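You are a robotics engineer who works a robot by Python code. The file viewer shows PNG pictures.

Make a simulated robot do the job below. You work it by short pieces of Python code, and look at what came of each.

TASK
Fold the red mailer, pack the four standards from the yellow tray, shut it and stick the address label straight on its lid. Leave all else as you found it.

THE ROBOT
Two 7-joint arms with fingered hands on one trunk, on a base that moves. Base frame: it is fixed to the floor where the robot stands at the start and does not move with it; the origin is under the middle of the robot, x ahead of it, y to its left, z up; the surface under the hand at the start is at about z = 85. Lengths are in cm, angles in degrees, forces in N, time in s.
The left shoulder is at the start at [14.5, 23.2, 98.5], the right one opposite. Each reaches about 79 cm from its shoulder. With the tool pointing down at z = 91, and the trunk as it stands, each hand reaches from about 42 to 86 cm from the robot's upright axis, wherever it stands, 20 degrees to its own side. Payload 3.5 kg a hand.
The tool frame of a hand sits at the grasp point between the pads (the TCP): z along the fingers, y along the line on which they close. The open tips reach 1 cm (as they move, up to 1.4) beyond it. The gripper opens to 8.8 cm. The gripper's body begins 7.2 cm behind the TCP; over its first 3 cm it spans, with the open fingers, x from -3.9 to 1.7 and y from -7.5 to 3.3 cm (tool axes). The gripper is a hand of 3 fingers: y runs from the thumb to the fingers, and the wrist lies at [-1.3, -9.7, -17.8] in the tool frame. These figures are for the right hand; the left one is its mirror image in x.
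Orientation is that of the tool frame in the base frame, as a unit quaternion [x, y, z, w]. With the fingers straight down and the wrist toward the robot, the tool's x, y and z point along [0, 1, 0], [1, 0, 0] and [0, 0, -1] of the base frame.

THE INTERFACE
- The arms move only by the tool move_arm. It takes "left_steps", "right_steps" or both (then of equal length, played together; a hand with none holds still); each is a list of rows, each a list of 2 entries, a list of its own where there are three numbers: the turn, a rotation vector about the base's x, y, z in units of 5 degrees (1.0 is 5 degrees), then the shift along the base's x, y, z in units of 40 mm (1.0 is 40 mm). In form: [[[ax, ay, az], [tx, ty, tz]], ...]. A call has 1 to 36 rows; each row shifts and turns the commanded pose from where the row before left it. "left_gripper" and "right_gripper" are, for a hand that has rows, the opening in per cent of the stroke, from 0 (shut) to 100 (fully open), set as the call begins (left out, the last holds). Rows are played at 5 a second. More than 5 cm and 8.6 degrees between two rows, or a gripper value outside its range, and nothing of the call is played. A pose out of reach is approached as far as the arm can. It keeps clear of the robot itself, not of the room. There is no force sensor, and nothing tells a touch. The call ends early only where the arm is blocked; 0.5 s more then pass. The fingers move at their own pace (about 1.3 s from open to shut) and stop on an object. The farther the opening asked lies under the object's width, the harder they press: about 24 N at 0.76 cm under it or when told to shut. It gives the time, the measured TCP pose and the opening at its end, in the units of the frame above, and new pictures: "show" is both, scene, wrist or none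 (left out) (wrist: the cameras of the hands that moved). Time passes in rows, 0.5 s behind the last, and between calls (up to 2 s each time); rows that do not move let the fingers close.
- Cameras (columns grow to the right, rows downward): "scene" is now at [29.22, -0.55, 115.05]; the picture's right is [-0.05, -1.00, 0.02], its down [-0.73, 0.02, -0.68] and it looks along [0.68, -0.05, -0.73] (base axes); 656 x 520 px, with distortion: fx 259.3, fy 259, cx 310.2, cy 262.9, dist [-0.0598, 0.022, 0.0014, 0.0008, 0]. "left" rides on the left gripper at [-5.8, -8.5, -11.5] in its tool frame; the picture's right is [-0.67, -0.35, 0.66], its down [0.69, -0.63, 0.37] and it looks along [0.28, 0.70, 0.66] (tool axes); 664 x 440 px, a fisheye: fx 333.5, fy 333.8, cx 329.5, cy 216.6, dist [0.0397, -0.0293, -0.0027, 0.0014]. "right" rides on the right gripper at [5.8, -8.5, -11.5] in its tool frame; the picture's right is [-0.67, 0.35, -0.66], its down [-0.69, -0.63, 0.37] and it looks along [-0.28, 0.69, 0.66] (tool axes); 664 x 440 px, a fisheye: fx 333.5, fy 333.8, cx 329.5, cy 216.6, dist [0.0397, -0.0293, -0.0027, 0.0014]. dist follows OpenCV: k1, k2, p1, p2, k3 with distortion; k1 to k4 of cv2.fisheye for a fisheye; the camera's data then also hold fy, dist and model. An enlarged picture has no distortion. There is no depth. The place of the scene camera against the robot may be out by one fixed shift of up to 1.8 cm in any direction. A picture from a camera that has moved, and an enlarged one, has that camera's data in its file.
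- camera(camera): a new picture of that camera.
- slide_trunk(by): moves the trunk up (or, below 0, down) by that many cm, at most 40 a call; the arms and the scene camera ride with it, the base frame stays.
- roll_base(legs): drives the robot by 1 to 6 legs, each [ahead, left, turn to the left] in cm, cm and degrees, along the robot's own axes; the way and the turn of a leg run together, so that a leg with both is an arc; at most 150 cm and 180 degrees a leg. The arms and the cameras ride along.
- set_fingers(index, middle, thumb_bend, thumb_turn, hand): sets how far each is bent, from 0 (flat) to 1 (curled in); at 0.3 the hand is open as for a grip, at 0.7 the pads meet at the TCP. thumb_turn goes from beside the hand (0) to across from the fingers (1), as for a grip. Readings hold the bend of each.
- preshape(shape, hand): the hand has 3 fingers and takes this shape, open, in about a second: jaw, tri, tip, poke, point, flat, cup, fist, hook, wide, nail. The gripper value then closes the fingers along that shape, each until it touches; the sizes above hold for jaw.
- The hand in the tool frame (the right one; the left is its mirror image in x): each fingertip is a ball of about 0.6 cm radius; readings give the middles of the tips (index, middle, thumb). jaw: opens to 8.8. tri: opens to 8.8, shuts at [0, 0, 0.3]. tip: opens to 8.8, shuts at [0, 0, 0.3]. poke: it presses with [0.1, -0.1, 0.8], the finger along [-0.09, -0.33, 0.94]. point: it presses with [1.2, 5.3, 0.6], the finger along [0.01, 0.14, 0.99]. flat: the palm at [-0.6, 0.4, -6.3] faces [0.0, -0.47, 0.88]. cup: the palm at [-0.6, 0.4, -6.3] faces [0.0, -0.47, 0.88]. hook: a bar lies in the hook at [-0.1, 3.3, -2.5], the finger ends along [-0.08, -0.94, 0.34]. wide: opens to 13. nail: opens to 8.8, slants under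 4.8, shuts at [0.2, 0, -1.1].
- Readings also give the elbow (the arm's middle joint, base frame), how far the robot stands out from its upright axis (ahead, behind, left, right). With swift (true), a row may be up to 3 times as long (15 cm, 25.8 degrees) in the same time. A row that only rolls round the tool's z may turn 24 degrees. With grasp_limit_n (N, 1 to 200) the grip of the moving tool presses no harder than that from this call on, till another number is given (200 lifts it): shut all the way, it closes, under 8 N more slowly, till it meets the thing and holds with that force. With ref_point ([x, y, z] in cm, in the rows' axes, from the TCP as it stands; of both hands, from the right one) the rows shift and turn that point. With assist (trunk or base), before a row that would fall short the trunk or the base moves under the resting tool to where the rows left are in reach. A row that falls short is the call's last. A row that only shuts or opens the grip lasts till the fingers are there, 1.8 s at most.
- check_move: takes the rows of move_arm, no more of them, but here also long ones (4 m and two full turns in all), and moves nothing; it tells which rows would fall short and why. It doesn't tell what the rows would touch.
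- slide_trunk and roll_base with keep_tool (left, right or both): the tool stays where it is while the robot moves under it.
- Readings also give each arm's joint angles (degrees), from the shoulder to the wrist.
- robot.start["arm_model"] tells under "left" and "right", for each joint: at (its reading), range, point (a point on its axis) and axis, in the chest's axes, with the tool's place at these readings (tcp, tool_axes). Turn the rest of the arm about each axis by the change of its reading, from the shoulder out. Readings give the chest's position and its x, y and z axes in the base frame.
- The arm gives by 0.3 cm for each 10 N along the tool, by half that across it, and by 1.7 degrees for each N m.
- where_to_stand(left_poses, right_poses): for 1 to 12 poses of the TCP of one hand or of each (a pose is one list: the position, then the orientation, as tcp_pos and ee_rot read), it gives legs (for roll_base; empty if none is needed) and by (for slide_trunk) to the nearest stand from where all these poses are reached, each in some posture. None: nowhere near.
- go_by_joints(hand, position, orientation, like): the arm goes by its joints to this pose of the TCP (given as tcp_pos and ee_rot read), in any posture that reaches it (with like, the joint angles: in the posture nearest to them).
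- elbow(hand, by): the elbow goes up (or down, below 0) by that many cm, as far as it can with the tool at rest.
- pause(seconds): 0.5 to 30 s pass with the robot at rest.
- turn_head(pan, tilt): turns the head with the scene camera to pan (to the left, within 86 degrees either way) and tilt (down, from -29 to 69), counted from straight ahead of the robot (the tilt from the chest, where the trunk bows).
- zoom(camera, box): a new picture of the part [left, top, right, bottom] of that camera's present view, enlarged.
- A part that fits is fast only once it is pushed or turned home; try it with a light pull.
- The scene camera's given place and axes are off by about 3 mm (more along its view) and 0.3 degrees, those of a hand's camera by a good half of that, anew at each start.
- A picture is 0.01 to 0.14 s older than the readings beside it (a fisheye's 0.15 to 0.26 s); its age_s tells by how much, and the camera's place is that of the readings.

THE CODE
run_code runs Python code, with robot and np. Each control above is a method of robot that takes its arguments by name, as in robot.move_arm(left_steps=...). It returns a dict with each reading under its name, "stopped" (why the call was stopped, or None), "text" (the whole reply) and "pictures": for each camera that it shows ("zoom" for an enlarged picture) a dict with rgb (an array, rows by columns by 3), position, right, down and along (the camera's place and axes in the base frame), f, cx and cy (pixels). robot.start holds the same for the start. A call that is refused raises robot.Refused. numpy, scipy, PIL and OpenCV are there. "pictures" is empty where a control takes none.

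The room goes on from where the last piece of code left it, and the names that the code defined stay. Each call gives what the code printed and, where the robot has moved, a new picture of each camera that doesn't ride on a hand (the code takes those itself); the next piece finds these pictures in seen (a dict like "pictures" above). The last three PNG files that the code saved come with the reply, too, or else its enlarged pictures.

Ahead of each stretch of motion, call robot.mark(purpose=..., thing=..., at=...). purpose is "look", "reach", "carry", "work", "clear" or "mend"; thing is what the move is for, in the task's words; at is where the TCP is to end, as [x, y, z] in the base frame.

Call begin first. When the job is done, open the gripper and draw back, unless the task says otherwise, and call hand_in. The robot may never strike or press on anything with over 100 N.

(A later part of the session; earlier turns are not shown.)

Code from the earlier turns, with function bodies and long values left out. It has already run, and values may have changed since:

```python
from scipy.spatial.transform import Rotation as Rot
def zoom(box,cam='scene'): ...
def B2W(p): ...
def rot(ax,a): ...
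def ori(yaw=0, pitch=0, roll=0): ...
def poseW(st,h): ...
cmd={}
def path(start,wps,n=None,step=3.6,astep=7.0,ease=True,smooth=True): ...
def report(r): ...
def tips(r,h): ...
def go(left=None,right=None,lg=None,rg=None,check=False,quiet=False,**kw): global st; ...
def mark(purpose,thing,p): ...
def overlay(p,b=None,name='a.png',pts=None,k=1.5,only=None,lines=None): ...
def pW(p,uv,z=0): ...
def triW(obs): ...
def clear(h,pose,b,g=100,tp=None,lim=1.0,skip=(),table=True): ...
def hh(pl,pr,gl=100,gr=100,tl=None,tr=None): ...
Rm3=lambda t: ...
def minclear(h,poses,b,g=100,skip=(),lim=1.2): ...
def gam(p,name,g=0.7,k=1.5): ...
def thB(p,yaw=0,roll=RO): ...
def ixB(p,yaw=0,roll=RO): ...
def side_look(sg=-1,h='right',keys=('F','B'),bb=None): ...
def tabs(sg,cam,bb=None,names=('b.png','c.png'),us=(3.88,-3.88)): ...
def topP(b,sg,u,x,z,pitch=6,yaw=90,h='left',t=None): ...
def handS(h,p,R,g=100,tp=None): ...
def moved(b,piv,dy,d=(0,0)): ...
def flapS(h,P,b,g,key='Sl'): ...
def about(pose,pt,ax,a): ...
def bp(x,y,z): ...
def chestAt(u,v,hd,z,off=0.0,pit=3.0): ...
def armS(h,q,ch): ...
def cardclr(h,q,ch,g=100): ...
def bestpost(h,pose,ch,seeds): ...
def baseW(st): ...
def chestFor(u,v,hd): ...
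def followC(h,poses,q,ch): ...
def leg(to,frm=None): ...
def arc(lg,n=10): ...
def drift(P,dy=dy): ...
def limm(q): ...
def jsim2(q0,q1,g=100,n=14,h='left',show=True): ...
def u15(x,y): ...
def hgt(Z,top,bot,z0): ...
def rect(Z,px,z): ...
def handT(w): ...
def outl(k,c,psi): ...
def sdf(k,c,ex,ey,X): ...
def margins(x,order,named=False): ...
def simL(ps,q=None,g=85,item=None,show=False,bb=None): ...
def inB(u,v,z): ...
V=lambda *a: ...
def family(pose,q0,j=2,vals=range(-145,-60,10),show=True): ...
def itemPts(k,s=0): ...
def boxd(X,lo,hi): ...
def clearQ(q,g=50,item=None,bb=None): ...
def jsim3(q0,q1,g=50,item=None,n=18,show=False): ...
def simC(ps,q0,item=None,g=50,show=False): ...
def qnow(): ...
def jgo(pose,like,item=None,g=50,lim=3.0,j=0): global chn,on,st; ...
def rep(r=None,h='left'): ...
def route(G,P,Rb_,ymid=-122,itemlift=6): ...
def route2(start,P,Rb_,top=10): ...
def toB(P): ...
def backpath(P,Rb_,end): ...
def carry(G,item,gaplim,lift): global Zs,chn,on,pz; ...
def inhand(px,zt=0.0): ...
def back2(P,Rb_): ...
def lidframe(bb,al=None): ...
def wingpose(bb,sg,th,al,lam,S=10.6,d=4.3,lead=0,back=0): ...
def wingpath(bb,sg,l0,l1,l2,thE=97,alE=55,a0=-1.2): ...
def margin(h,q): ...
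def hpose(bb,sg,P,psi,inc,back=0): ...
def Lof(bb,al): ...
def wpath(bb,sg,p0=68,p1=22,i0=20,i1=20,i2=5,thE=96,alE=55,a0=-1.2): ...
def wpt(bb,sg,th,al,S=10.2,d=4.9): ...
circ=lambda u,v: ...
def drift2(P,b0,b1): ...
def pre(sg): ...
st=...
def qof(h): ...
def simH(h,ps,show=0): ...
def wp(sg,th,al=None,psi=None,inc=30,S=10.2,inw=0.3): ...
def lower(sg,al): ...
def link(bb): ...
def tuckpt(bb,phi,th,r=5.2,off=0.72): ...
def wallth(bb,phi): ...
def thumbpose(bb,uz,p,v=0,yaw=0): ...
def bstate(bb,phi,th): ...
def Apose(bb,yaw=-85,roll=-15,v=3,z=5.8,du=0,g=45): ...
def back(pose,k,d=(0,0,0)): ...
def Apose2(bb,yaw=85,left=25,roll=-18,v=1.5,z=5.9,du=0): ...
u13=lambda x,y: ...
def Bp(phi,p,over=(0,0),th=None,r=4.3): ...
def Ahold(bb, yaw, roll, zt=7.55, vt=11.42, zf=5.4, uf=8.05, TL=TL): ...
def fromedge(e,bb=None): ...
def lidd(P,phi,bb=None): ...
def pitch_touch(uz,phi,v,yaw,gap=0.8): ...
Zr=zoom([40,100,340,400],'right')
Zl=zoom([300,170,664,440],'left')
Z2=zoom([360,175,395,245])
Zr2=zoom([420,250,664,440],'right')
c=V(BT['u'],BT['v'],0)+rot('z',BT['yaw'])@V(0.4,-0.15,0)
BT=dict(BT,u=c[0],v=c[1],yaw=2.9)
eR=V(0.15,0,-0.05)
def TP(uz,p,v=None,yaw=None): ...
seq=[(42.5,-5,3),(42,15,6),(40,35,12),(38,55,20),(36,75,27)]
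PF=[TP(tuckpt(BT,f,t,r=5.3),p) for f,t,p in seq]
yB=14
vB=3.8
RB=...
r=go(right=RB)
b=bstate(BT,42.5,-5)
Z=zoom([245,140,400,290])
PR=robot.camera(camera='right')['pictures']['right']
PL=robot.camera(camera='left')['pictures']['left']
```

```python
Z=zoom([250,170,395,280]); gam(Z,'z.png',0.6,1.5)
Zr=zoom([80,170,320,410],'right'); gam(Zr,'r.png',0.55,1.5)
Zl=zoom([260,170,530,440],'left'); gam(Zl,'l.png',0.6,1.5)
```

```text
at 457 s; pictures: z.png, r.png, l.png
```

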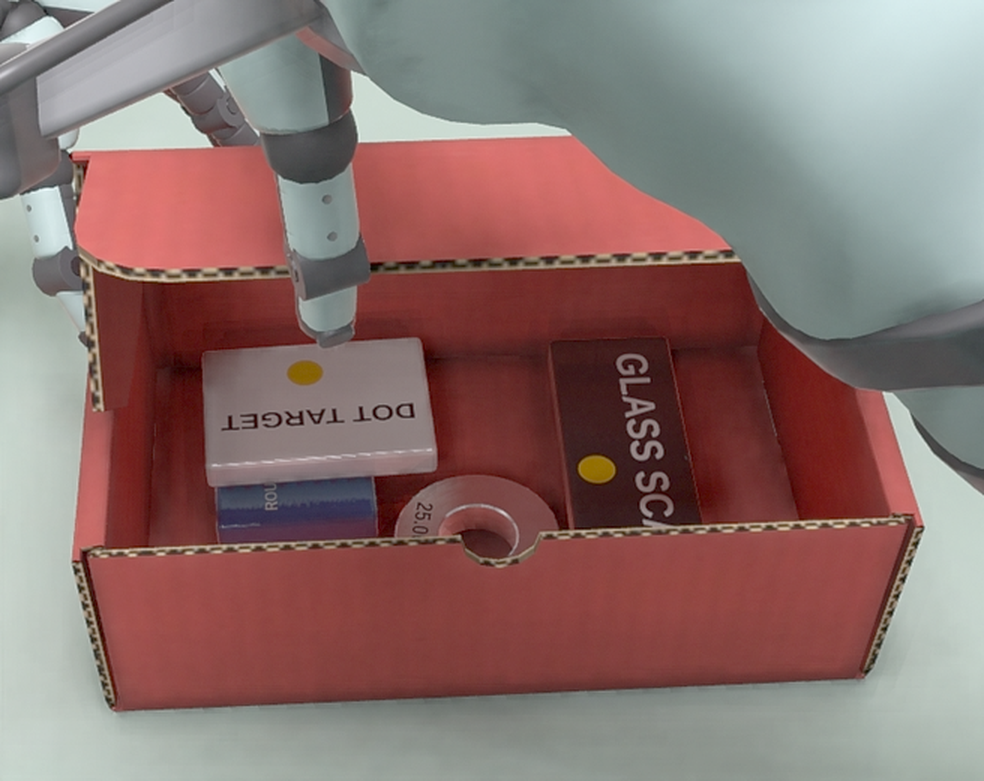

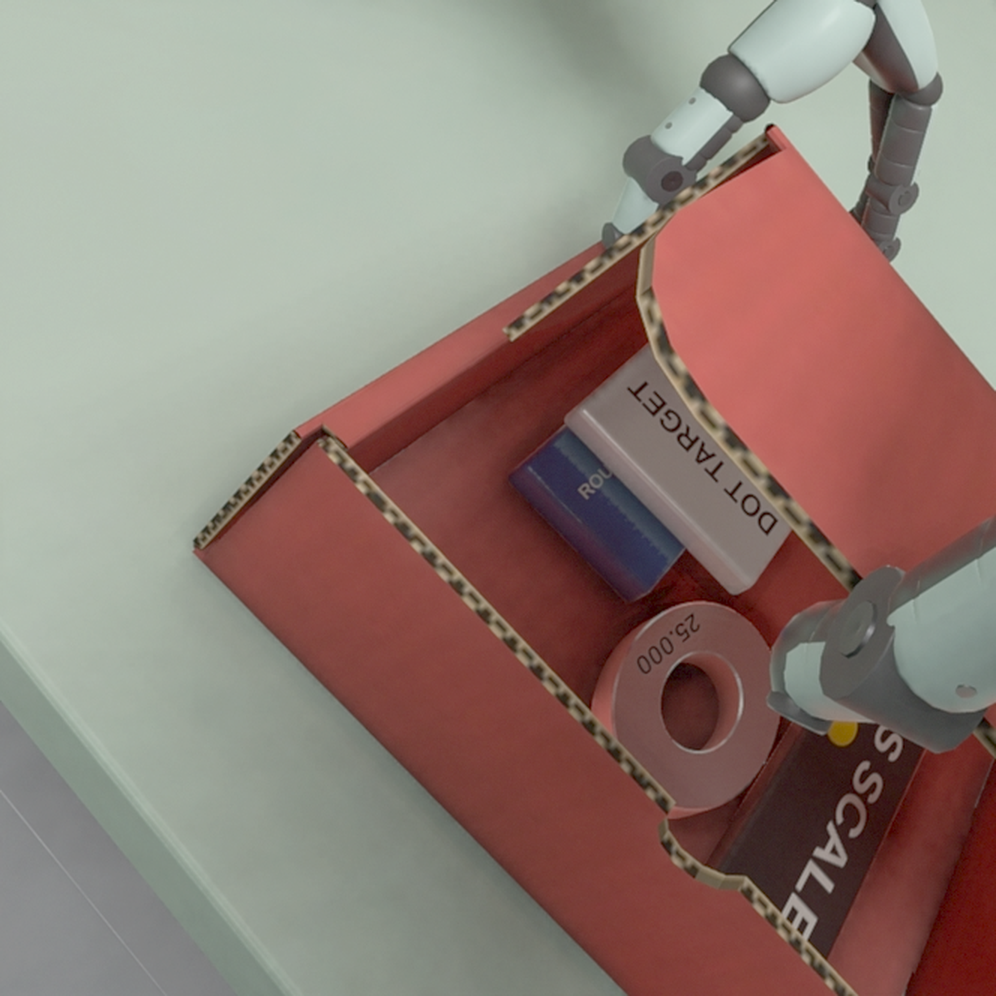

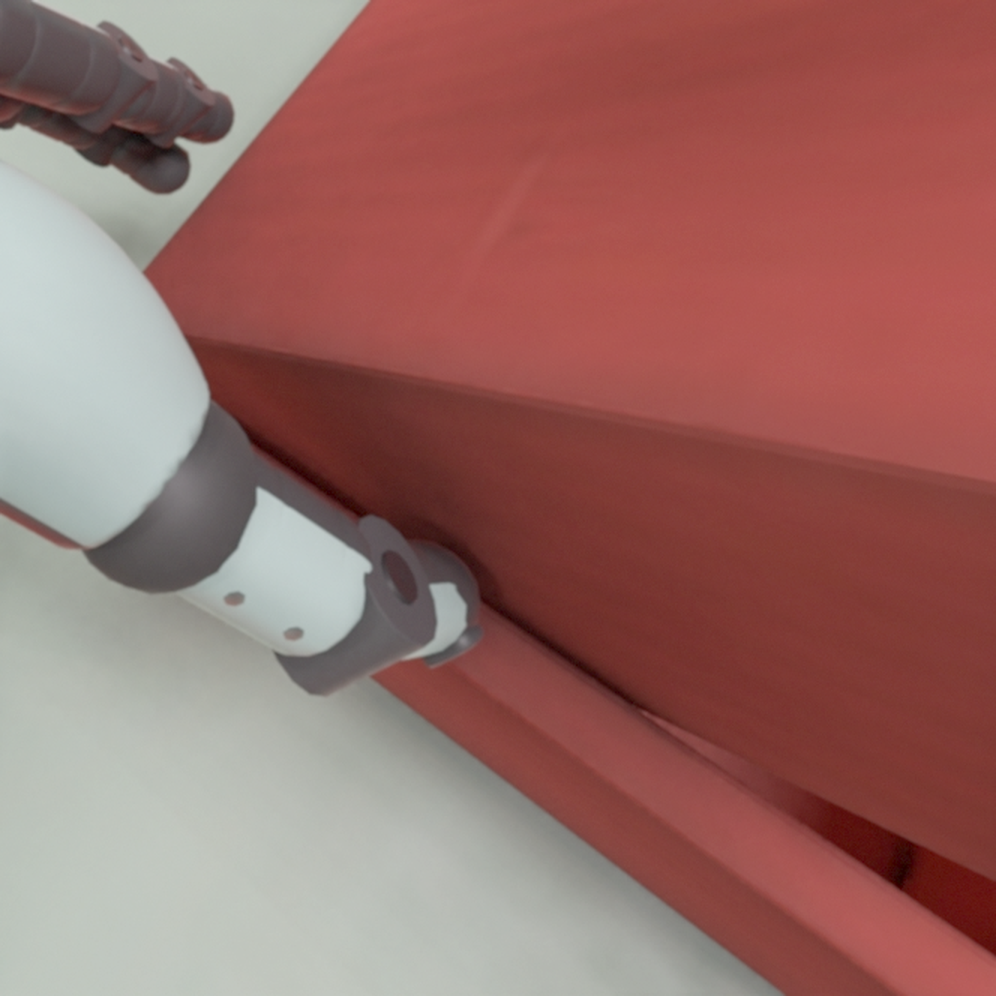

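```python
M={}
for nm,obs in [('FLtop',[(Z,(73,561)),(Zr,(293,431))]),('FLbot',[(Z,(113,711)),(Zr,(194,549))]),('notchL',[(Z,(461,538)),(Zr,(667,815))]),('notchR',[(Z,(539,535)),(Zr,(745,879))]),('lidFL',[(Z,(73,156)),(Zr,(771,126))]),('wingfront',[(Z,(98,409)),(Zr,(508,334))]),('tuckcorner',[(Z,(160,275)),(Zr,(716,425))]),('dotFL',[(Z,(206,465)),(Zr,(570,413))]),('dotFR',[(Z,(437,452)),(Zr,(745,590))]),('rouFL',[(Z,(217,528)),(Zr,(512,477))])]:
    X,e=triW([(p,u15(*a)) for p,a in obs]); M[nm]=X; print(nm,toB(X).round(2),np.round(e,2))
for nm,px,z in [('FLtop',(73,561),6.85),('FRtop',(923,527),6.85),('FLbot',(113,711),-0.4),('FRbot',(865,677),-0.4),('lidFL',(73,156),16.5),('lidmid',(570,136),16.5)]:
    print(nm,toB(pW(Z,u15(*px),z)).round(2))
for z in (15.5,16,16.5,17): print(z,toB(pW(Z,u15(700,258),z)).round(2),toB(pW(Z,u15(250,272),z)).round(2),toB(pW(Zr,u15(850,577),z)).round(2))
print('hinge',[toB(pW(Zl,u15(*p),7.0)).round(2).tolist() for p in [(370,0),(145,270)]])
print('wall',[toB(pW(Zl,u15(*p),6.9)).round(2).tolist() for p in [(485,603),(990,950),(450,665),(900,990)]])
```

```text
FLtop [-9.49 11.17  7.34] [0.07 0.07]
FLbot [-9.31 11.07  0.09] [0.06 0.06]
notchL [-8.83  0.75  7.37] [0.1 0.1]
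notchR [-8.46 -1.46  7.15] [0.01 0.01]
lidFL [-3.02 10.58 15.5 ] [0.03 0.03]
wingfront [-7.17 10.25 10.71] [0.06 0.06]
tuckcorner [-11.55   7.21  19.07] [0.09 0.09]
dotFL [-2.5   8.44  3.55] [0.12 0.12]
dotFR [-1.09  1.23  2.56] [0.13 0.13]
rouFL [-4.33  8.03  2.71] [0.08 0.08]
FLtop [-9.07 11.21  6.85]
FRtop [ -7.94 -12.11   6.85]
FLbot [-8.95 11.12 -0.4 ]
FRbot [ -7.76 -12.06  -0.4 ]
lidFL [-4.3  10.27 16.5 ]
lidmid [-3.55 -1.9  16.5 ]
15.5 [-6.93 -4.89 15.5 ] [-7.4   5.87 15.5 ] [-8.47  3.52 15.5 ]
16 [-7.53 -4.76 16.  ] [-7.98  5.81 16.  ] [-8.87  3.7  16.  ]
16.5 [-8.12 -4.63 16.5 ] [-8.56  5.74 16.5 ] [-9.27  3.88 16.5 ]
17 [-8.71 -4.5  17.  ] [-9.15  5.68 17.  ] [-9.68  4.06 17.  ]
hinge [[6.13, 2.6, 7.0], [5.76, 9.86, 7.0]]
wall [[-1.23, 10.84, 6.9], [-7.1, 10.54, 6.9], [-1.24, 11.75, 6.9], [-6.5, 11.45, 6.9]]
at 457 s; pictures: none, as the robot has not moved
```

```python
BTo=dict(BT)
c=V(BT['u'],BT['v'],0)+rot('z',BT['yaw'])@V(-0.98,-0.08,0)
BT=dict(BT,u=c[0],v=c[1],yaw=BT['yaw']+2.85); b=bstate(BT,43.5,-13.5); Rb=rot('z',BT['yaw'])
print('now',toB(tips(st,'left')).round(2).tolist(),toB(tips(st,'right')).round(2).tolist())
eL=poseW(st,'left')[0]-cmd['left'][0]; eR=poseW(st,'right')[0]-cmd['right'][0]
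TLm=np.array(st['left_fingertips']); TR=np.array(st['right_fingertips']); TT=TR[2].copy()
# left: tilt about the index tip so that the thumb comes off the wall, then close the gap
pL,RL=cmd['left']; ix=pL+RL@TLm[0]; th_=pL+RL@TLm[2]; d=th_-ix; ax=np.cross(d,[0,0,1.]); ax/=np.linalg.norm(ax)
Rr=Rot.from_rotvec(ax*np.radians(4)).as_matrix(); Aup=(ix+Rr@(pL-ix),Rr@RL)
tb=toB(Aup[0]+eL+TLm@Aup[1].T); dv=11.55-tb[2,1]
A2=(Aup[0]+Rb@V(7.95-tb[0,0],dv,0),Aup[1])
print('A tips',toB(A2[0]+eL+TLm@A2[1].T).round(2).tolist())
LA=path(cmd['left'],[Aup],n=2)+path(Aup,[A2],n=4)
vB=4.8; yB=11
def FP(f,t,p,r,ov=0): return TP(tuckpt(BT,f,t,r=r)+V(ov,0),p)
Pre=path(cmd['right'],[TP((-10.75,18.7),10,4.6),TP((-9.9,19.9),6),TP((-8.6,19.5),4)],n=6)
F1=path(Pre[-1],[FP(43.5,-13.5,4,5.5),FP(43.2,0,5,5.45),FP(42.6,15,7,5.4,0.1),FP(41.8,30,11,5.3,0.25),FP(41,43,15,5.2,0.4)],n=11)
RB=Pre+F1
print([toB(p+eR+R@TT).round(1)[[0,2]].tolist() for p,R in RB])
print(minclear('right',[(p+eR,R) for p,R in Pre],b,100,lim=0.8),[hh(A2,P)[0] for P in RB[::3]])
simH('right',RB); simH('left',LA); go(LA,RB,check=True)
```

```text
now [[9.29, 6.0, 6.0], [9.78, 6.94, 5.03], [1.43, 11.38, 7.37]] [[-0.63, 6.78, 19.56], [-0.27, 5.47, 19.37], [-10.24, 4.58, 17.52]]
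A tips [[7.95, 6.24, 6.0], [8.39, 7.21, 5.05], [0.19, 11.55, 8.02]]
[[-10.5, 17.9], [-10.7, 18.7], [-10.5, 19.4], [-9.9, 19.9], [-9.1, 19.8], [-8.6, 19.5], [-8.5, 19.1], [-8.5, 18.4], [-8.8, 17.6], [-8.8, 16.7], [-8.7, 15.9], [-8.6, 15.4], [-8.4, 14.8], [-8.2, 14.4], [-8.0, 13.9], [-7.7, 13.5], [-7.6, 13.4]]
{'th/T': (-0.11, 0), 'thtip/T': (0.18, 0)} [np.float64(4.5), np.float64(4.1), np.float64(4.2), np.float64(4.2), np.float64(4.5), np.float64(4.7)]
right 17 err 0.0 margin 16 dq 5.0 card 25.9 end [  72.   16.  -36.  107.   62. -125.   93.]
left 6 err 0.0 margin 14 dq 3.0 card 6.1 end [ 119.   42. -133.   68.   -8.   48.  148.]
17 rows: every row is in reach
left fingertips at the last pose, as now bent (base frame): [[56.4, 2.5, 91.5], [57.1, 3.3, 90.7], [50.5, 9.8, 93.6]]
right fingertips at the last pose, as now bent (base frame): [[50.9, 4.9, 101.4], [50.9, 3.5, 101.2], [41.7, 5.6, 99.0]]
at 459 s; pictures: scene
```

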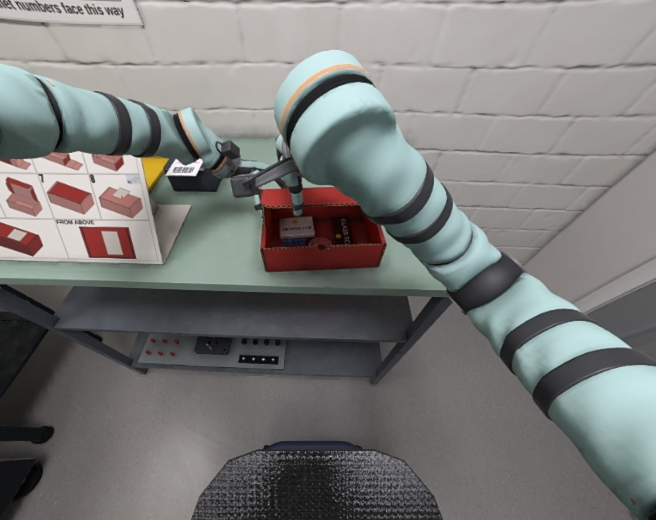

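```python
Pre=path(cmd['right'],[TP((-10.9,17.9),13,4.6,13),TP((-10.95,19.0),10,4.7),TP((-9.9,19.95),6),TP((-8.6,19.5),4)],n=7)
RB=Pre+F1
print(minclear('right',[(p+eR,R) for p,R in Pre],b,100,lim=0.8))
mark('work','tuck flap of the red mailer',RB[-1][0])
r=go(LA,RB)
print(toB(tips(r,'left')).round(2).tolist(),toB(tips(r,'right')).round(2).tolist()); print(r['left_fingertips'],r['right_fingertips'])
b=bstate(BT,41,43)
def views(box=[245,150,400,290]):
    global Z,PR,PL
    pts=np.vstack([tips(st,'left'),tips(st,'right')])
    Z=zoom(box); overlay(Z,b,'a.png',only=['L','T','al','ar','F'],pts=pts)
    PR=robot.camera(camera='right')['pictures']['right']; PL=robot.camera(camera='left')['pictures']['left']
    overlay(PR,b,'r.png',only=['L','T','al','F'],pts=pts); overlay(PL,b,'l.png',only=['L','T','al'],pts=pts)
views()
```

```text
{'th/T': (0.07, 0), 'thtip/T': (0.45, 1)}
left tcp [-0.56 11.76  7.  ] err [ 0.17  0.1  -0.24] aerr [-0.2 -0.   0. ] gap 8.54 bend [0.31, 0.3, 0.3, 0.97] elbow [-26.  32.  36.] q [ 118.   42. -132.   68.   -8.   47.  148.]
    tips [[3.59, 9.21, 6.01], [3.95, 10.15, 5.03], [-5.0, 13.9, 8.1]]
right tcp [-6.93  7.25 14.82] err [ 0.21  0.04 -0.07] aerr [ 0.2  0.3 -0.2] gap 8.73 bend [0.3, 0.3, 0.28, 0.97] elbow [-24. -22.  15.] q [  74.   19.  -40.  106.   64. -122.   96.]
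    tips [[-2.41, 9.06, 15.84], [-1.92, 7.78, 15.64], [-11.57, 5.87, 13.4]]
t 463.5 chest [-58.14   0.91  25.52]
[[7.9, 6.44, 6.01], [8.35, 7.34, 5.03], [-0.18, 11.96, 8.1]] [[1.91, 6.89, 15.84], [2.27, 5.57, 15.64], [-7.52, 4.63, 13.4]]
[[-0.45, 4.95, 0.12], [0.93, 5.08, 0.36], [-0.02, -5.05, 0.09]] [[0.45, 4.95, 0.25], [-0.91, 5.01, 0.46], [-0.01, -5.04, 0.14]]
at 463 s; pictures: scene, a.png, r.png, l.png
```

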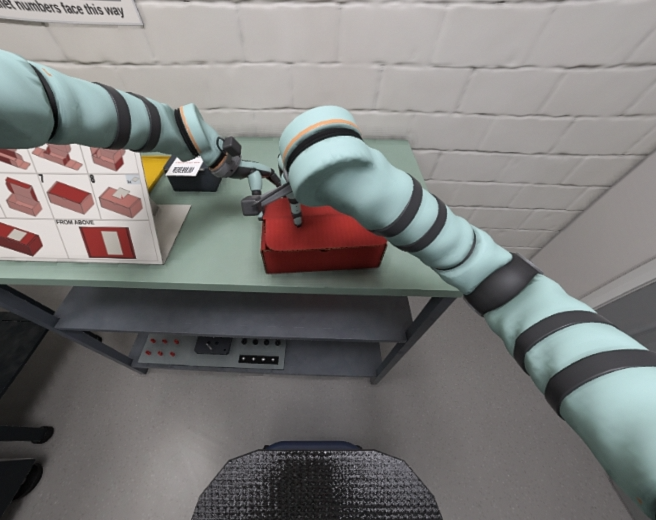

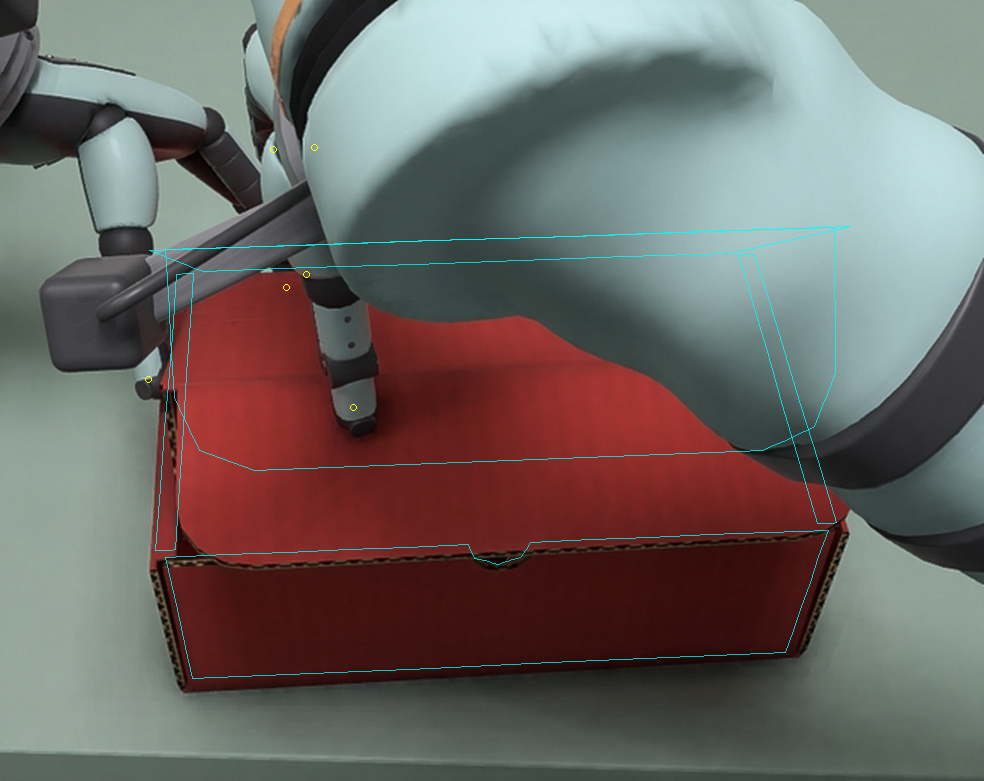

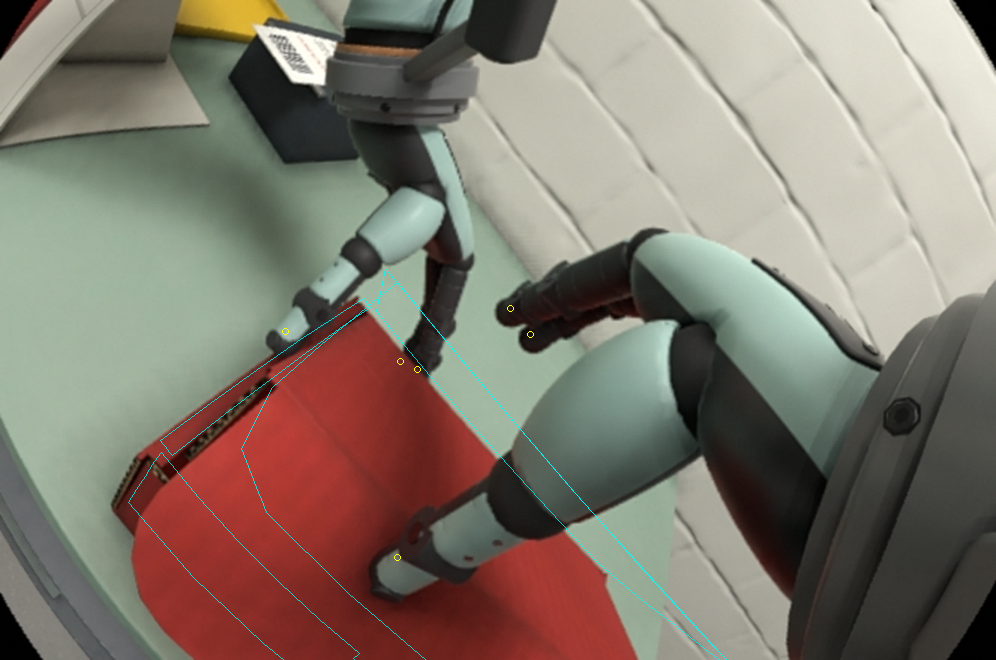

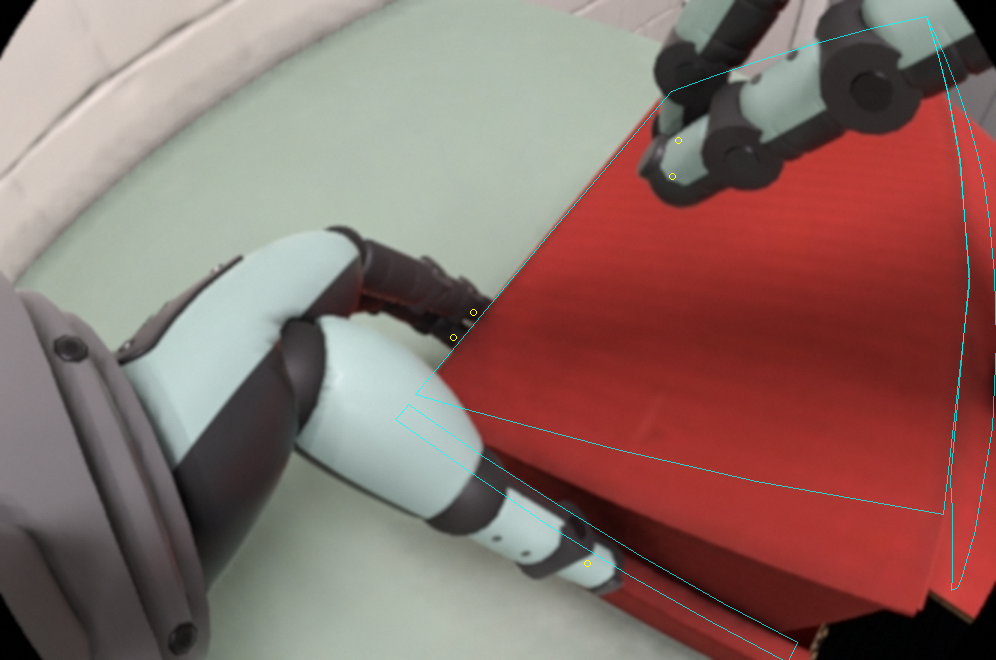

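```python
Zl=zoom([470,260,664,440],'left'); gam(Zl,'l.png',0.6,1.5)
Zr=zoom([60,180,320,440],'right'); gam(Zr,'r.png',0.55,1.5)
Z=zoom([250,170,395,280]); gam(Z,'z.png',0.6,1.5)
```

```text
at 463 s; pictures: l.png, r.png, z.png
```

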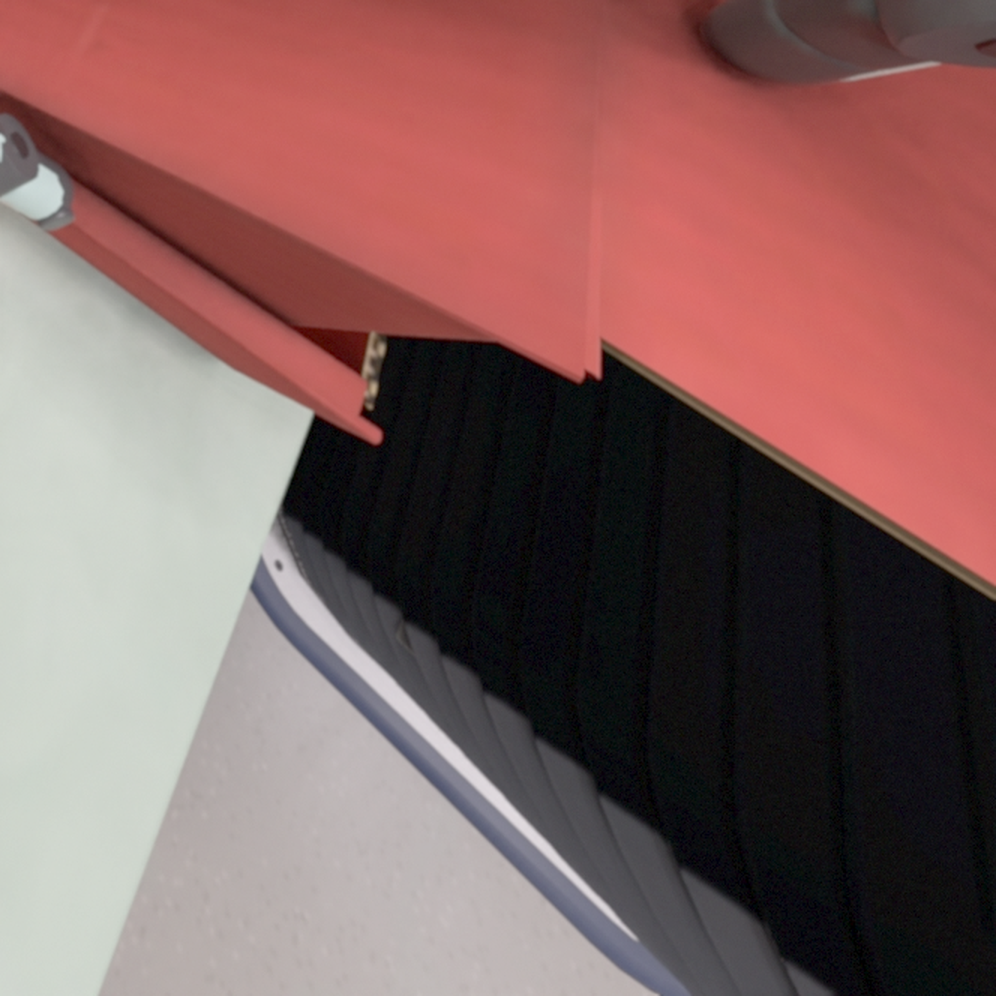

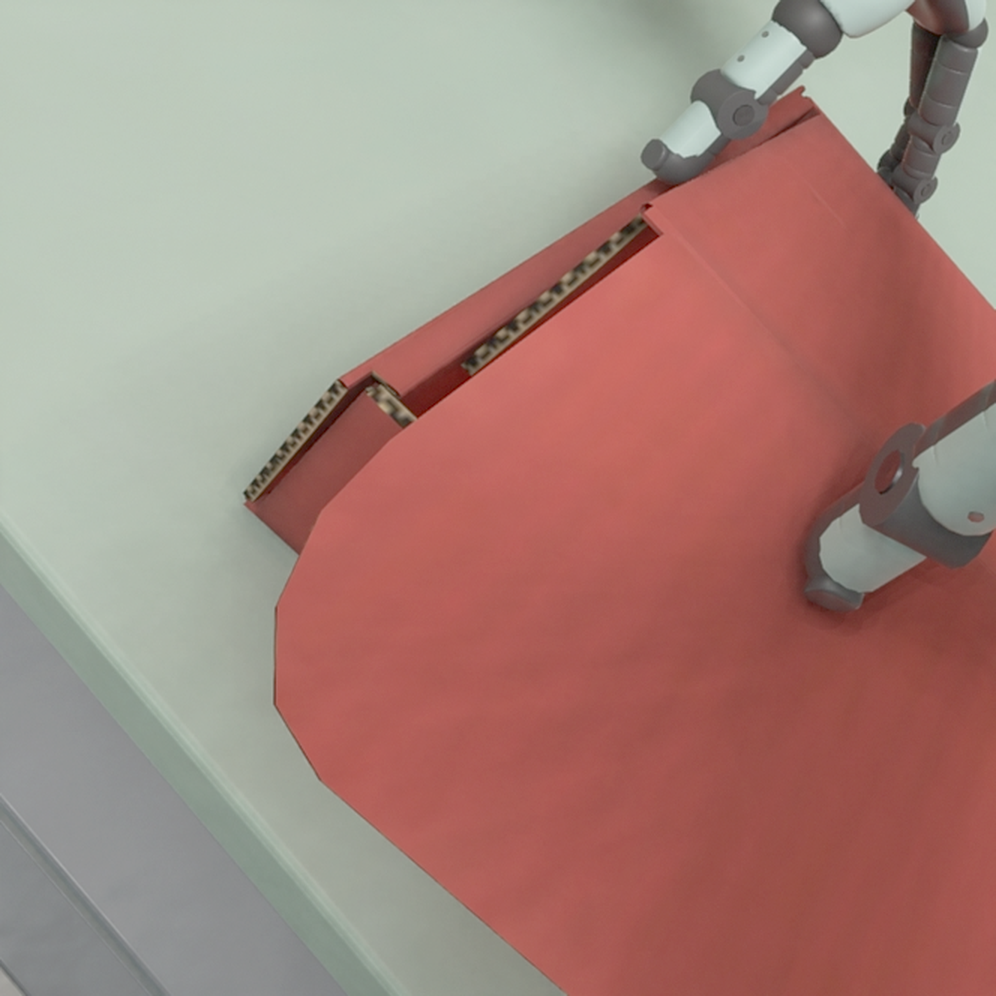

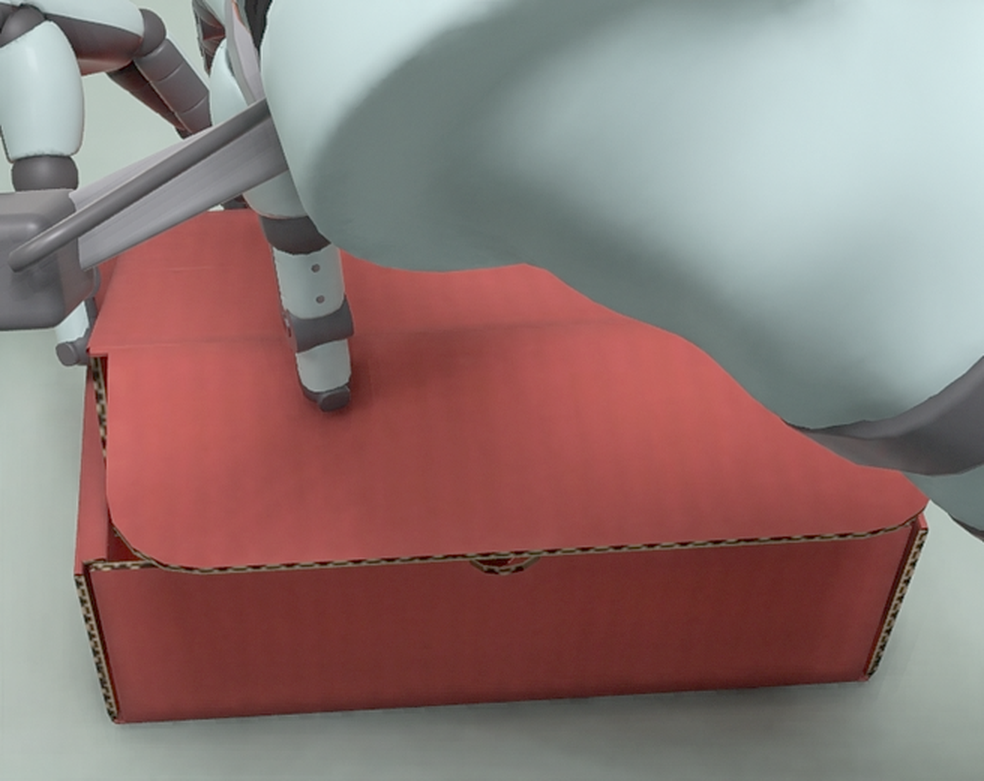

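```python
for nm,obs in [('FLtop',[(Z,(76,574)),(Zr,(338,380)),(Zl,(380,441))]),('lidFL',[(Z,(88,351)),(Zr,(647,206)),(Zl,(590,378))]),('root',[(Z,(108,355)),(Zr,(662,234)),(Zl,(602,340))]),('tuckcorner',[(Z,(195,568)),(Zr,(321,779))])]:
    X,e=triW([(p,u15(*a)) for p,a in obs]); print(nm,toB(X).round(2),np.round(e,2))
for nm,px,z in [('FLtop',(76,574),6.85),('FRtop',(928,529),6.85),('FLbot',(117,722),-0.4),('FRbot',(869,681),-0.4)]:
    print(nm,toB(pW(Z,u15(*px),z)).round(2))
for z in (11,11.5,12,12.5): print(z,toB(pW(Z,u15(750,540),z)).round(2),toB(pW(Z,u15(250,568),z)).round(2),toB(pW(Zr,u15(450,890),z)).round(2))
# tuck side edge seen from the left camera, on the plane v=9.96
o=toB(B2W(Zl['position']))
for px in [(602,340),(800,463),(990,580)]:
    q=toB(pW(Zl,u15(*px),10)); t=(9.9-o[1])/(q[1]-o[1]); print((o+t*(q-o)).round(2))
```

```text
FLtop [-8.18 11.61  6.9 ] [0.15 0.14 0.15]
lidFL [-6.28 10.44 13.21] [0.09 0.09 0.12]
root [-6.4   9.94 13.17] [0.09 0.09 0.11]
tuckcorner [-12.83   7.67  12.69] [0.03 0.03]
FLtop [-7.98 11.56  6.85]
FRtop [ -7.63 -11.78   6.85]
FLbot [-7.81 11.43 -0.4 ]
FRbot [ -7.52 -11.72  -0.4 ]
11 [-11.27  -5.54  11.  ] [-11.5    6.57  11.  ] [-12.48   5.54  11.  ]
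11.5 [-11.69  -5.39  11.5 ] [-11.92   6.54  11.5 ] [-12.57   5.68  11.5 ]
12 [-12.12  -5.24  12.  ] [-12.34   6.5   12.  ] [-12.67   5.82  12.  ]
12.5 [-12.54  -5.08  12.5 ] [-12.76   6.47  12.5 ] [-12.76   5.96  12.5 ]
[-6.69  9.9  12.82]
[-8.6   9.9  12.64]
[-10.12   9.9   12.52]
at 463 s; pictures: none, as the robot has not moved
```

```python
c=V(BT['u'],BT['v'],0)+rot('z',BT['yaw'])@V(-0.35,-0.1,0)
BT=dict(BT,u=c[0],v=c[1],yaw=BT['yaw']+0.85); b=bstate(BT,25.3,5); Rb=rot('z',BT['yaw'])
print(BT['u'],BT['v'],BT['yaw'],'now',toB(tips(st,'left')).round(2).tolist(),toB(tips(st,'right')).round(2).tolist(),toB(cmd['right'][0]).round(2))
eR=V(0.22,0.04,-0.12); vB=5.2; yB=2
VT=V(0,-0.03,0.65)
def VP(uz,p,v=None,yaw=None,tt=VT):
    R=ori(BT['yaw']+(yB if yaw is None else yaw),p); return (inB(uz[0],vB if v is None else v,uz[1])-R@tt-eR,R)
RB=path(cmd['right'],[VP((-4.0,16.6),22,5.7,10),VP((-8.5,17.2),42,5.5,7),VP((-13.2,16.0),66,5.3,4),VP((-14.0,12.6),86)],n=13)
for T_ in (6.5,10):
    o={}
    for i,(p,R) in enumerate(RB):
        for bb in (b,bstate(BT,29,1)):
            for k,v in clear('right',(p+eR,R),bb,max(0,100*(1-(i+1)/T_)),lim=0.9).items():
                if k not in o or v<o[k][0]: o[k]=(v,i)
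    print(o)
print([hh(poseW(st,'left'),P,100,30)[0] for P in RB[::3]])
simH('right',RB,3)
seq=[(-12.4,12.45),(-10,11.3),(-8,10.2),(-5.8,9.1)]
PF=[VP(e,p) for e,p in zip(seq,(86,88,90,92))]
for e,P in zip(seq,PF):
    f,t=fromedge(e); print(e,round(f,1),round(t,1),clear('right',(P[0]+eR,P[1]),bstate(BT,f,t),0,lim=1.5))
P3=[VP((-6.4,9.9),p,tt=V(0,0.6,0.3)) for p in (70,50,35)]
full=RB+path(RB[-1],PF,n=10)+path(PF[-1],P3,n=9)
simH('right',full,4); go(right=full,check=True)
```

```text
-3.961493276106572 1.8802007313702678 6.6 now [[8.34, 6.41, 6.01], [8.81, 7.31, 5.03], [0.35, 12.06, 8.1]] [[2.37, 6.95, 15.84], [2.71, 5.63, 15.64], [-7.1, 4.84, 13.4]] [-2.55  5.66 14.89]
{'th/T': (0.73, 0), 'thtip/T': (0.05, 0)}
{'th/T': (0.68, 0), 'thtip/T': (-0.01, 0)}
[np.float64(5.2), np.float64(7.7), np.float64(11.4), np.float64(14.3), np.float64(15.6)]
right 13 err 0.0 margin 9 dq 8.0 card 26.2 end [  67.   22.  -94.  119.  -19. -140.  138.]
    0 [-8.   7.1 16.2] [  74.   19.  -40.  110.   63. -125.   98.] [-23. -22.  15.]
    3 [-12.3   6.5  17.8] [  70.   21.  -48.  126.   45. -130.  107.] [-24. -23.  12.]
    6 [-16.4   5.8  17.4] [  67.   22.  -65.  134.   21. -134.  116.] [-25. -24.  11.]
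    9 [-18.8   5.4  15.8] [  68.   23.  -83.  131.   -2. -138.  127.] [-26. -25.  10.]
    12 [-19.3   5.3  12.8] [  67.   22.  -94.  119.  -19. -140.  138.] [-26. -25.   9.]
(-12.4, 12.45) 25.1 5.2 {'idx/T': 0.53, 'idxtip/T': 0.06, 'mid/T': 0.52, 'midtip/T': 0.05, 'th/T': 0.69, 'thtip/T': 0.1}
(-10, 11.3) 34.7 35.7 {'idx/T': 0.53, 'idxtip/T': 0.05, 'mid/T': 0.51, 'midtip/T': 0.02, 'th/T': 0.69, 'thtip/T': 0.1}
(-8, 10.2) 37.1 55.8 {'idx/T': 0.45, 'idxtip/T': -0.01, 'mid/T': 0.4, 'midtip/T': -0.07, 'th/T': 0.69, 'thtip/T': 0.1}
(-5.8, 9.1) 36.5 77.7 {'th/F': 0.47, 'thtip/F': 1.34, 'idx/T': 0.24, 'idxtip/T': -0.16, 'mid/T': 0.16, 'midtip/T': -0.25, 'th/T': 0.69, 'thtip/T': 0.1}
right 32 err 0.0 margin 9 dq 9.0 card 25.3 end [  69.   24.  -63.  122.   38. -128.  121.]
    0 [-8.   7.1 16.2] [  74.   19.  -40.  110.   63. -125.   98.] [-23. -22.  15.]
    4 [-13.6   6.2  17.8] [  69.   21.  -53.  130.   38. -131.  110.] [-25. -24.  12.]
    8 [-18.4   5.5  16.5] [  67.   23.  -77.  134.    5. -137.  123.] [-26. -25.  10.]
    12 [-19.3   5.3  12.8] [  67.   22.  -94.  119.  -19. -140.  138.] [-26. -25.   9.]
    16 [-16.    5.7  11.9] [  69.   23.  -94.  113.  -19. -136.  142.] [-26. -25.  10.]
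    20 [-12.5   6.1   9.9] [  69.   22.  -95.  102.  -22. -133.  149.] [-26. -24.  10.]
    24 [-11.4   6.2   9.4] [  70.   24.  -92.  107.  -14. -129.  145.] [-25. -25.  11.]
    28 [-11.7   6.2   9.7] [  70.   26.  -77.  121.   15. -125.  129.] [-25. -26.  12.]
32 rows: every row is in reach
right fingertips at the last pose, as now bent (base frame): [[45.6, 5.3, 98.0], [45.4, 3.9, 97.9], [37.4, 6.9, 92.3]]
at 463 s; pictures: scene
```

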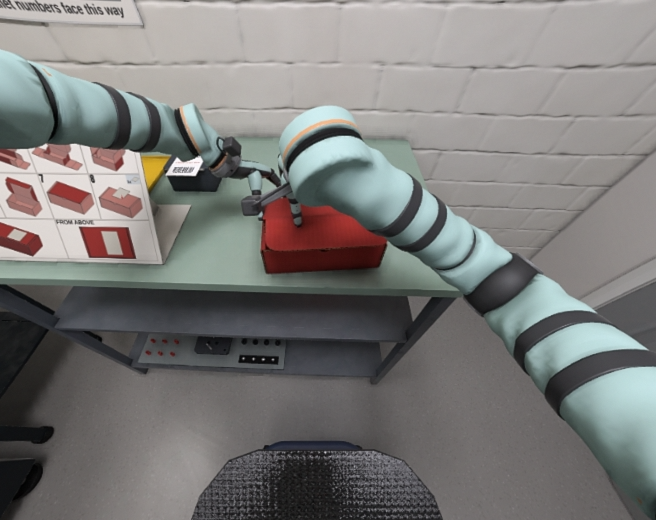

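```python
mark('mend','tuck flap of the red mailer',RB[-1][0])
r=go(right=RB,rg=0)
print(toB(tips(r,'left')).round(2).tolist(),toB(tips(r,'right')).round(2).tolist()); print(r['left_fingertips'],r['right_fingertips'])
Z=zoom([245,170,400,290]); gam(Z,'z.png',0.7,1.5)
Zr=zoom([170,130,470,430],'right'); gam(Zr,'r.png',0.55,1.5)
Zl=zoom([470,260,664,440],'left'); gam(Zl,'l.png',0.6,1.5)
```

```text
left tcp [-0.57 11.75  7.  ] err [ 0.16  0.08 -0.24] aerr [-0.2 -0.  -0. ] gap 8.53 bend [0.31, 0.3, 0.33, 0.97] elbow [-26.  33.  36.] q [ 118.   42. -132.   68.   -8.   47.  148.]
    tips [[3.58, 9.19, 6.02], [3.94, 10.13, 5.03], [-4.9, 13.82, 8.16]]
right tcp [-19.2    5.32  12.67] err [ 0.13  0.02 -0.13] aerr [0.1 0.1 0. ] gap 0.56 bend [0.68, 0.69, 0.64, 1.0] elbow [-27. -25.   8.] q [  65.   22.  -92.  119.  -23. -136.  135.]
    tips [[-18.81, 5.81, 13.16], [-18.7, 4.53, 13.28], [-19.03, 5.29, 11.14]]
t 466.5 chest [-58.14   0.89  25.5 ]
[[8.33, 6.39, 6.02], [8.8, 7.29, 5.03], [0.44, 11.97, 8.16]] [[-14.3, 5.61, 13.16], [-14.34, 4.33, 13.28], [-14.58, 5.12, 11.14]]
[[-0.45, 4.95, 0.12], [0.93, 5.08, 0.36], [-0.07, -4.94, 0.02]] [[0.43, 0.52, 0.42], [-0.85, 0.64, 0.33], [-0.06, -1.51, 0.27]]
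at 466 s; pictures: scene, z.png, r.png, l.png
```

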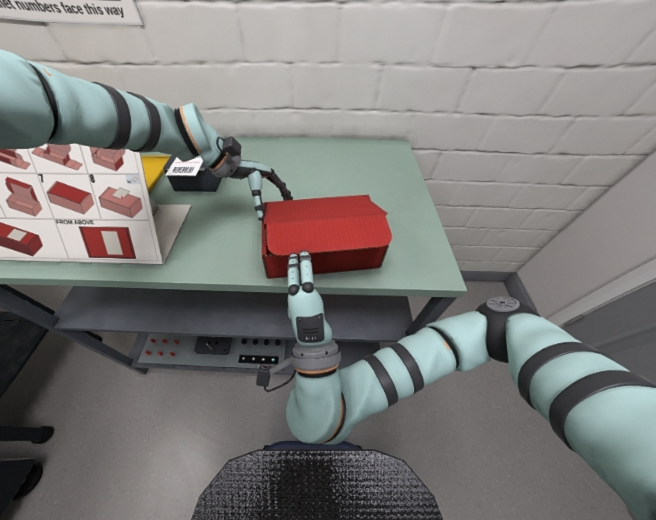

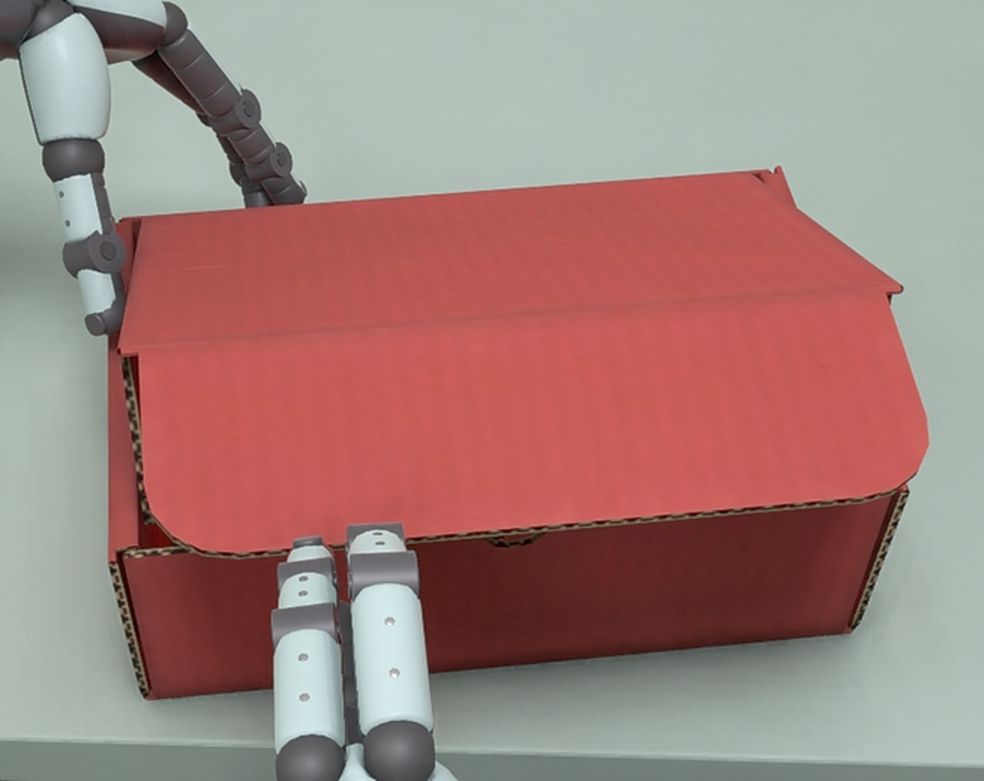

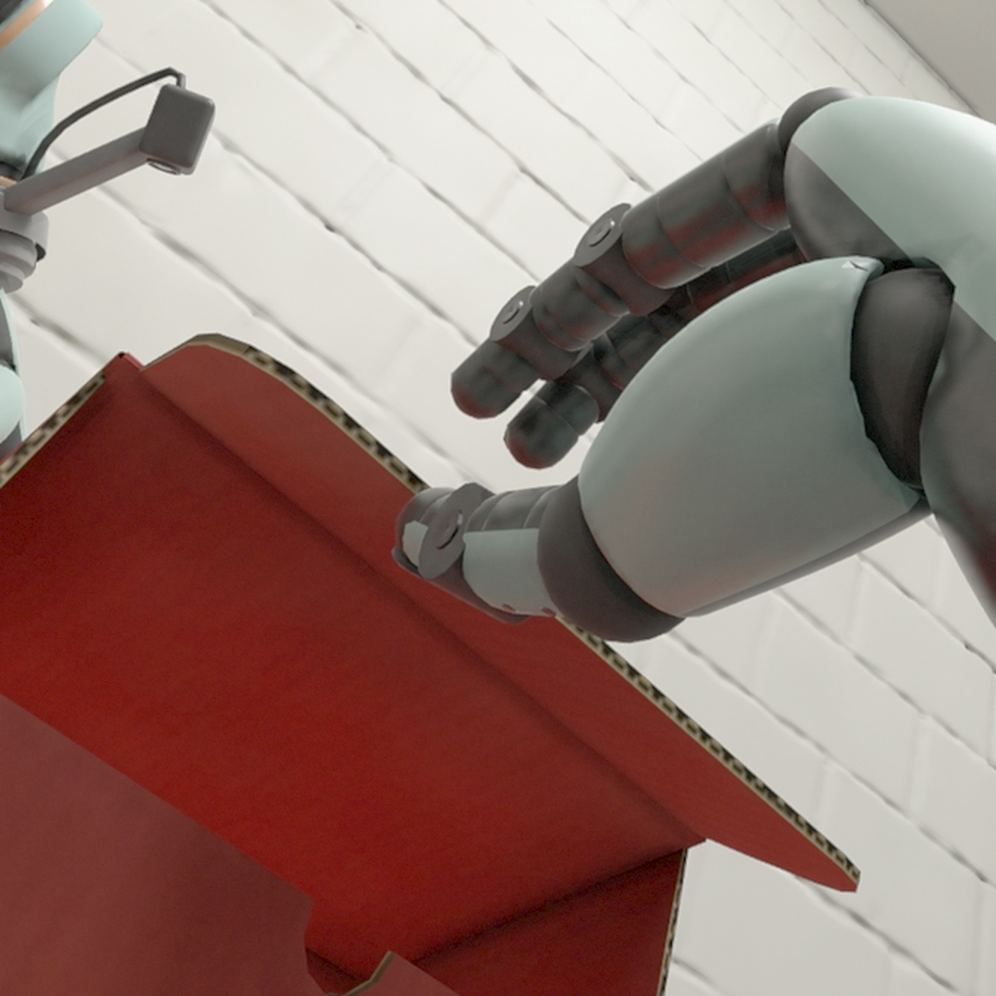

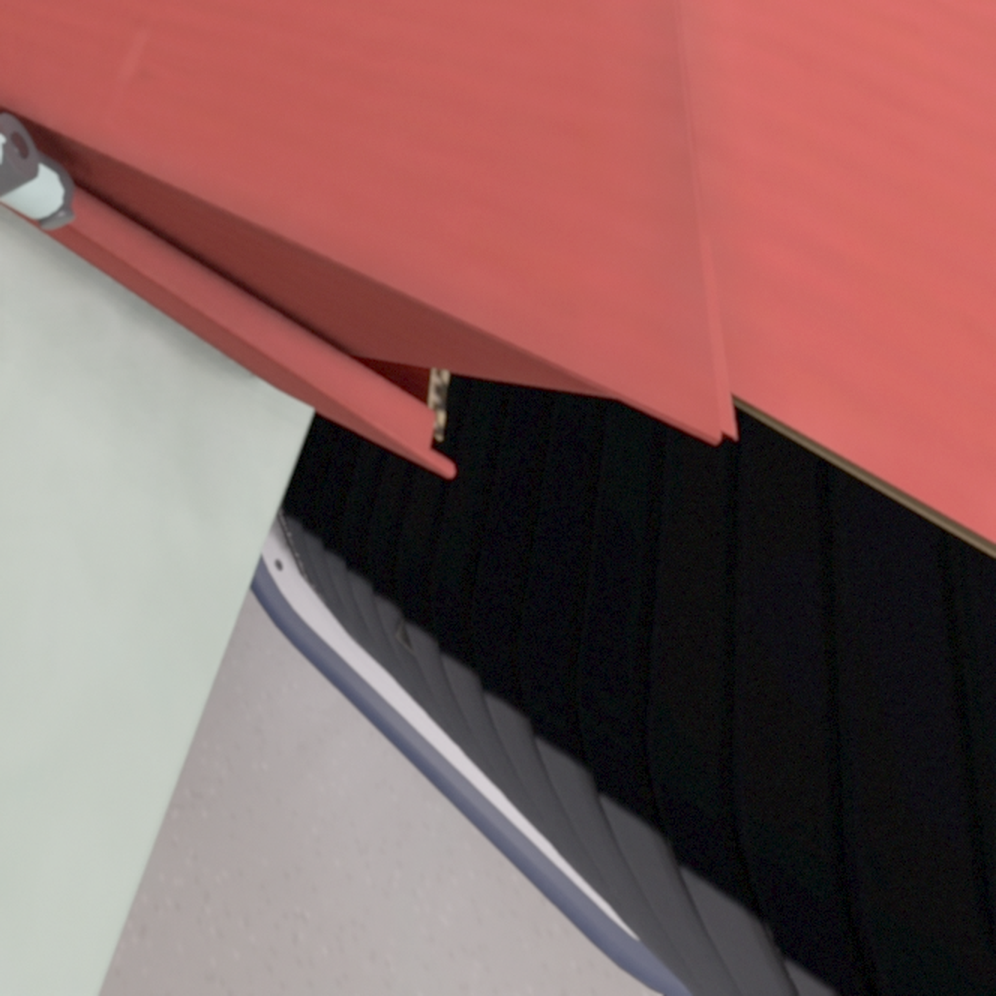

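```python
r=robot.pause(seconds=0.5); st=r; print(r['right_fingertips'],r['right_bend'],r['right_finger_gap'])
for nm,obs in [('FLtop',[(Z,(109,562)),(Zl,(453,474))]),('lidFL',[(Z,(118,351)),(Zr,(122,354)),(Zl,(727,440))]),('root',[(Z,(139,354)),(Zr,(142,368)),(Zl,(735,397))]),('rootR',[(Z,(888,294)),(Zr,(706,838))]),('notchL',[(Z,(490,541)),(Zr,(312,900))])]:
    X,e=triW([(p,u15(*a)) for p,a in obs]); print(nm,toB(X).round(2),np.round(e,2))
for nm,px,z in [('FLtop',(109,562),6.85),('FRtop',(909,490),6.85),('FLbot',(147,699),-0.4),('FRbot',(851,632),-0.4),('BRtop',(780,167),6.85),('hingeL',(145,217),7.0),('hingeR',(752,172),7.0)]:
    print(nm,toB(pW(Z,u15(*px),z)).round(2))
for z in (12,12.5,13): print(z,[toB(pW(Z,u15(*p),z)).round(2)[:2].tolist() for p in [(250,556),(450,537),(830,501)]],[toB(pW(Zr,u15(*p),z)).round(2)[:2].tolist() for p in [(340,414),(410,480),(700,736)]])
```

```text
[[0.53, 0.16, 0.28], [-0.85, 0.18, 0.3], [-0.04, -0.76, 0.24]] [0.7, 0.71, 0.7, 1.0] 0.0
FLtop [-8.77 11.6   6.98] [0.09 0.09]
lidFL [-6.8 10.5 13.1] [0.11 0.19 0.19]
root [-6.92  9.97 13.08] [0.12 0.18 0.19]
rootR [ -5.79 -10.42  12.82] [0.22 0.22]
notchL [-8.13  0.76  6.38] [0.2 0.2]
FLtop [-8.65 11.53  6.85]
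FRtop [ -7.55 -11.84   6.85]
FLbot [-8.5 11.4 -0.4]
FRbot [ -7.43 -11.72  -0.4 ]
BRtop [  7.49 -11.12   6.85]
hingeL [ 6.15 10.94  7.  ]
hingeR [  7.1  -10.03   7.  ]
12 [[-12.87, 7.16], [-12.61, 2.23], [-12.1, -7.39]] [[-13.11, 7.18], [-12.89, 5.37], [-12.38, -3.28]]
12.5 [[-13.28, 7.12], [-13.02, 2.27], [-12.52, -7.19]] [[-12.1, 6.94], [-11.86, 5.0], [-11.32, -4.28]]
13 [[-13.68, 7.08], [-13.43, 2.32], [-12.93, -6.99]] [[-11.1, 6.7], [-10.84, 4.63], [-10.26, -5.27]]
at 467 s; pictures: scene
```

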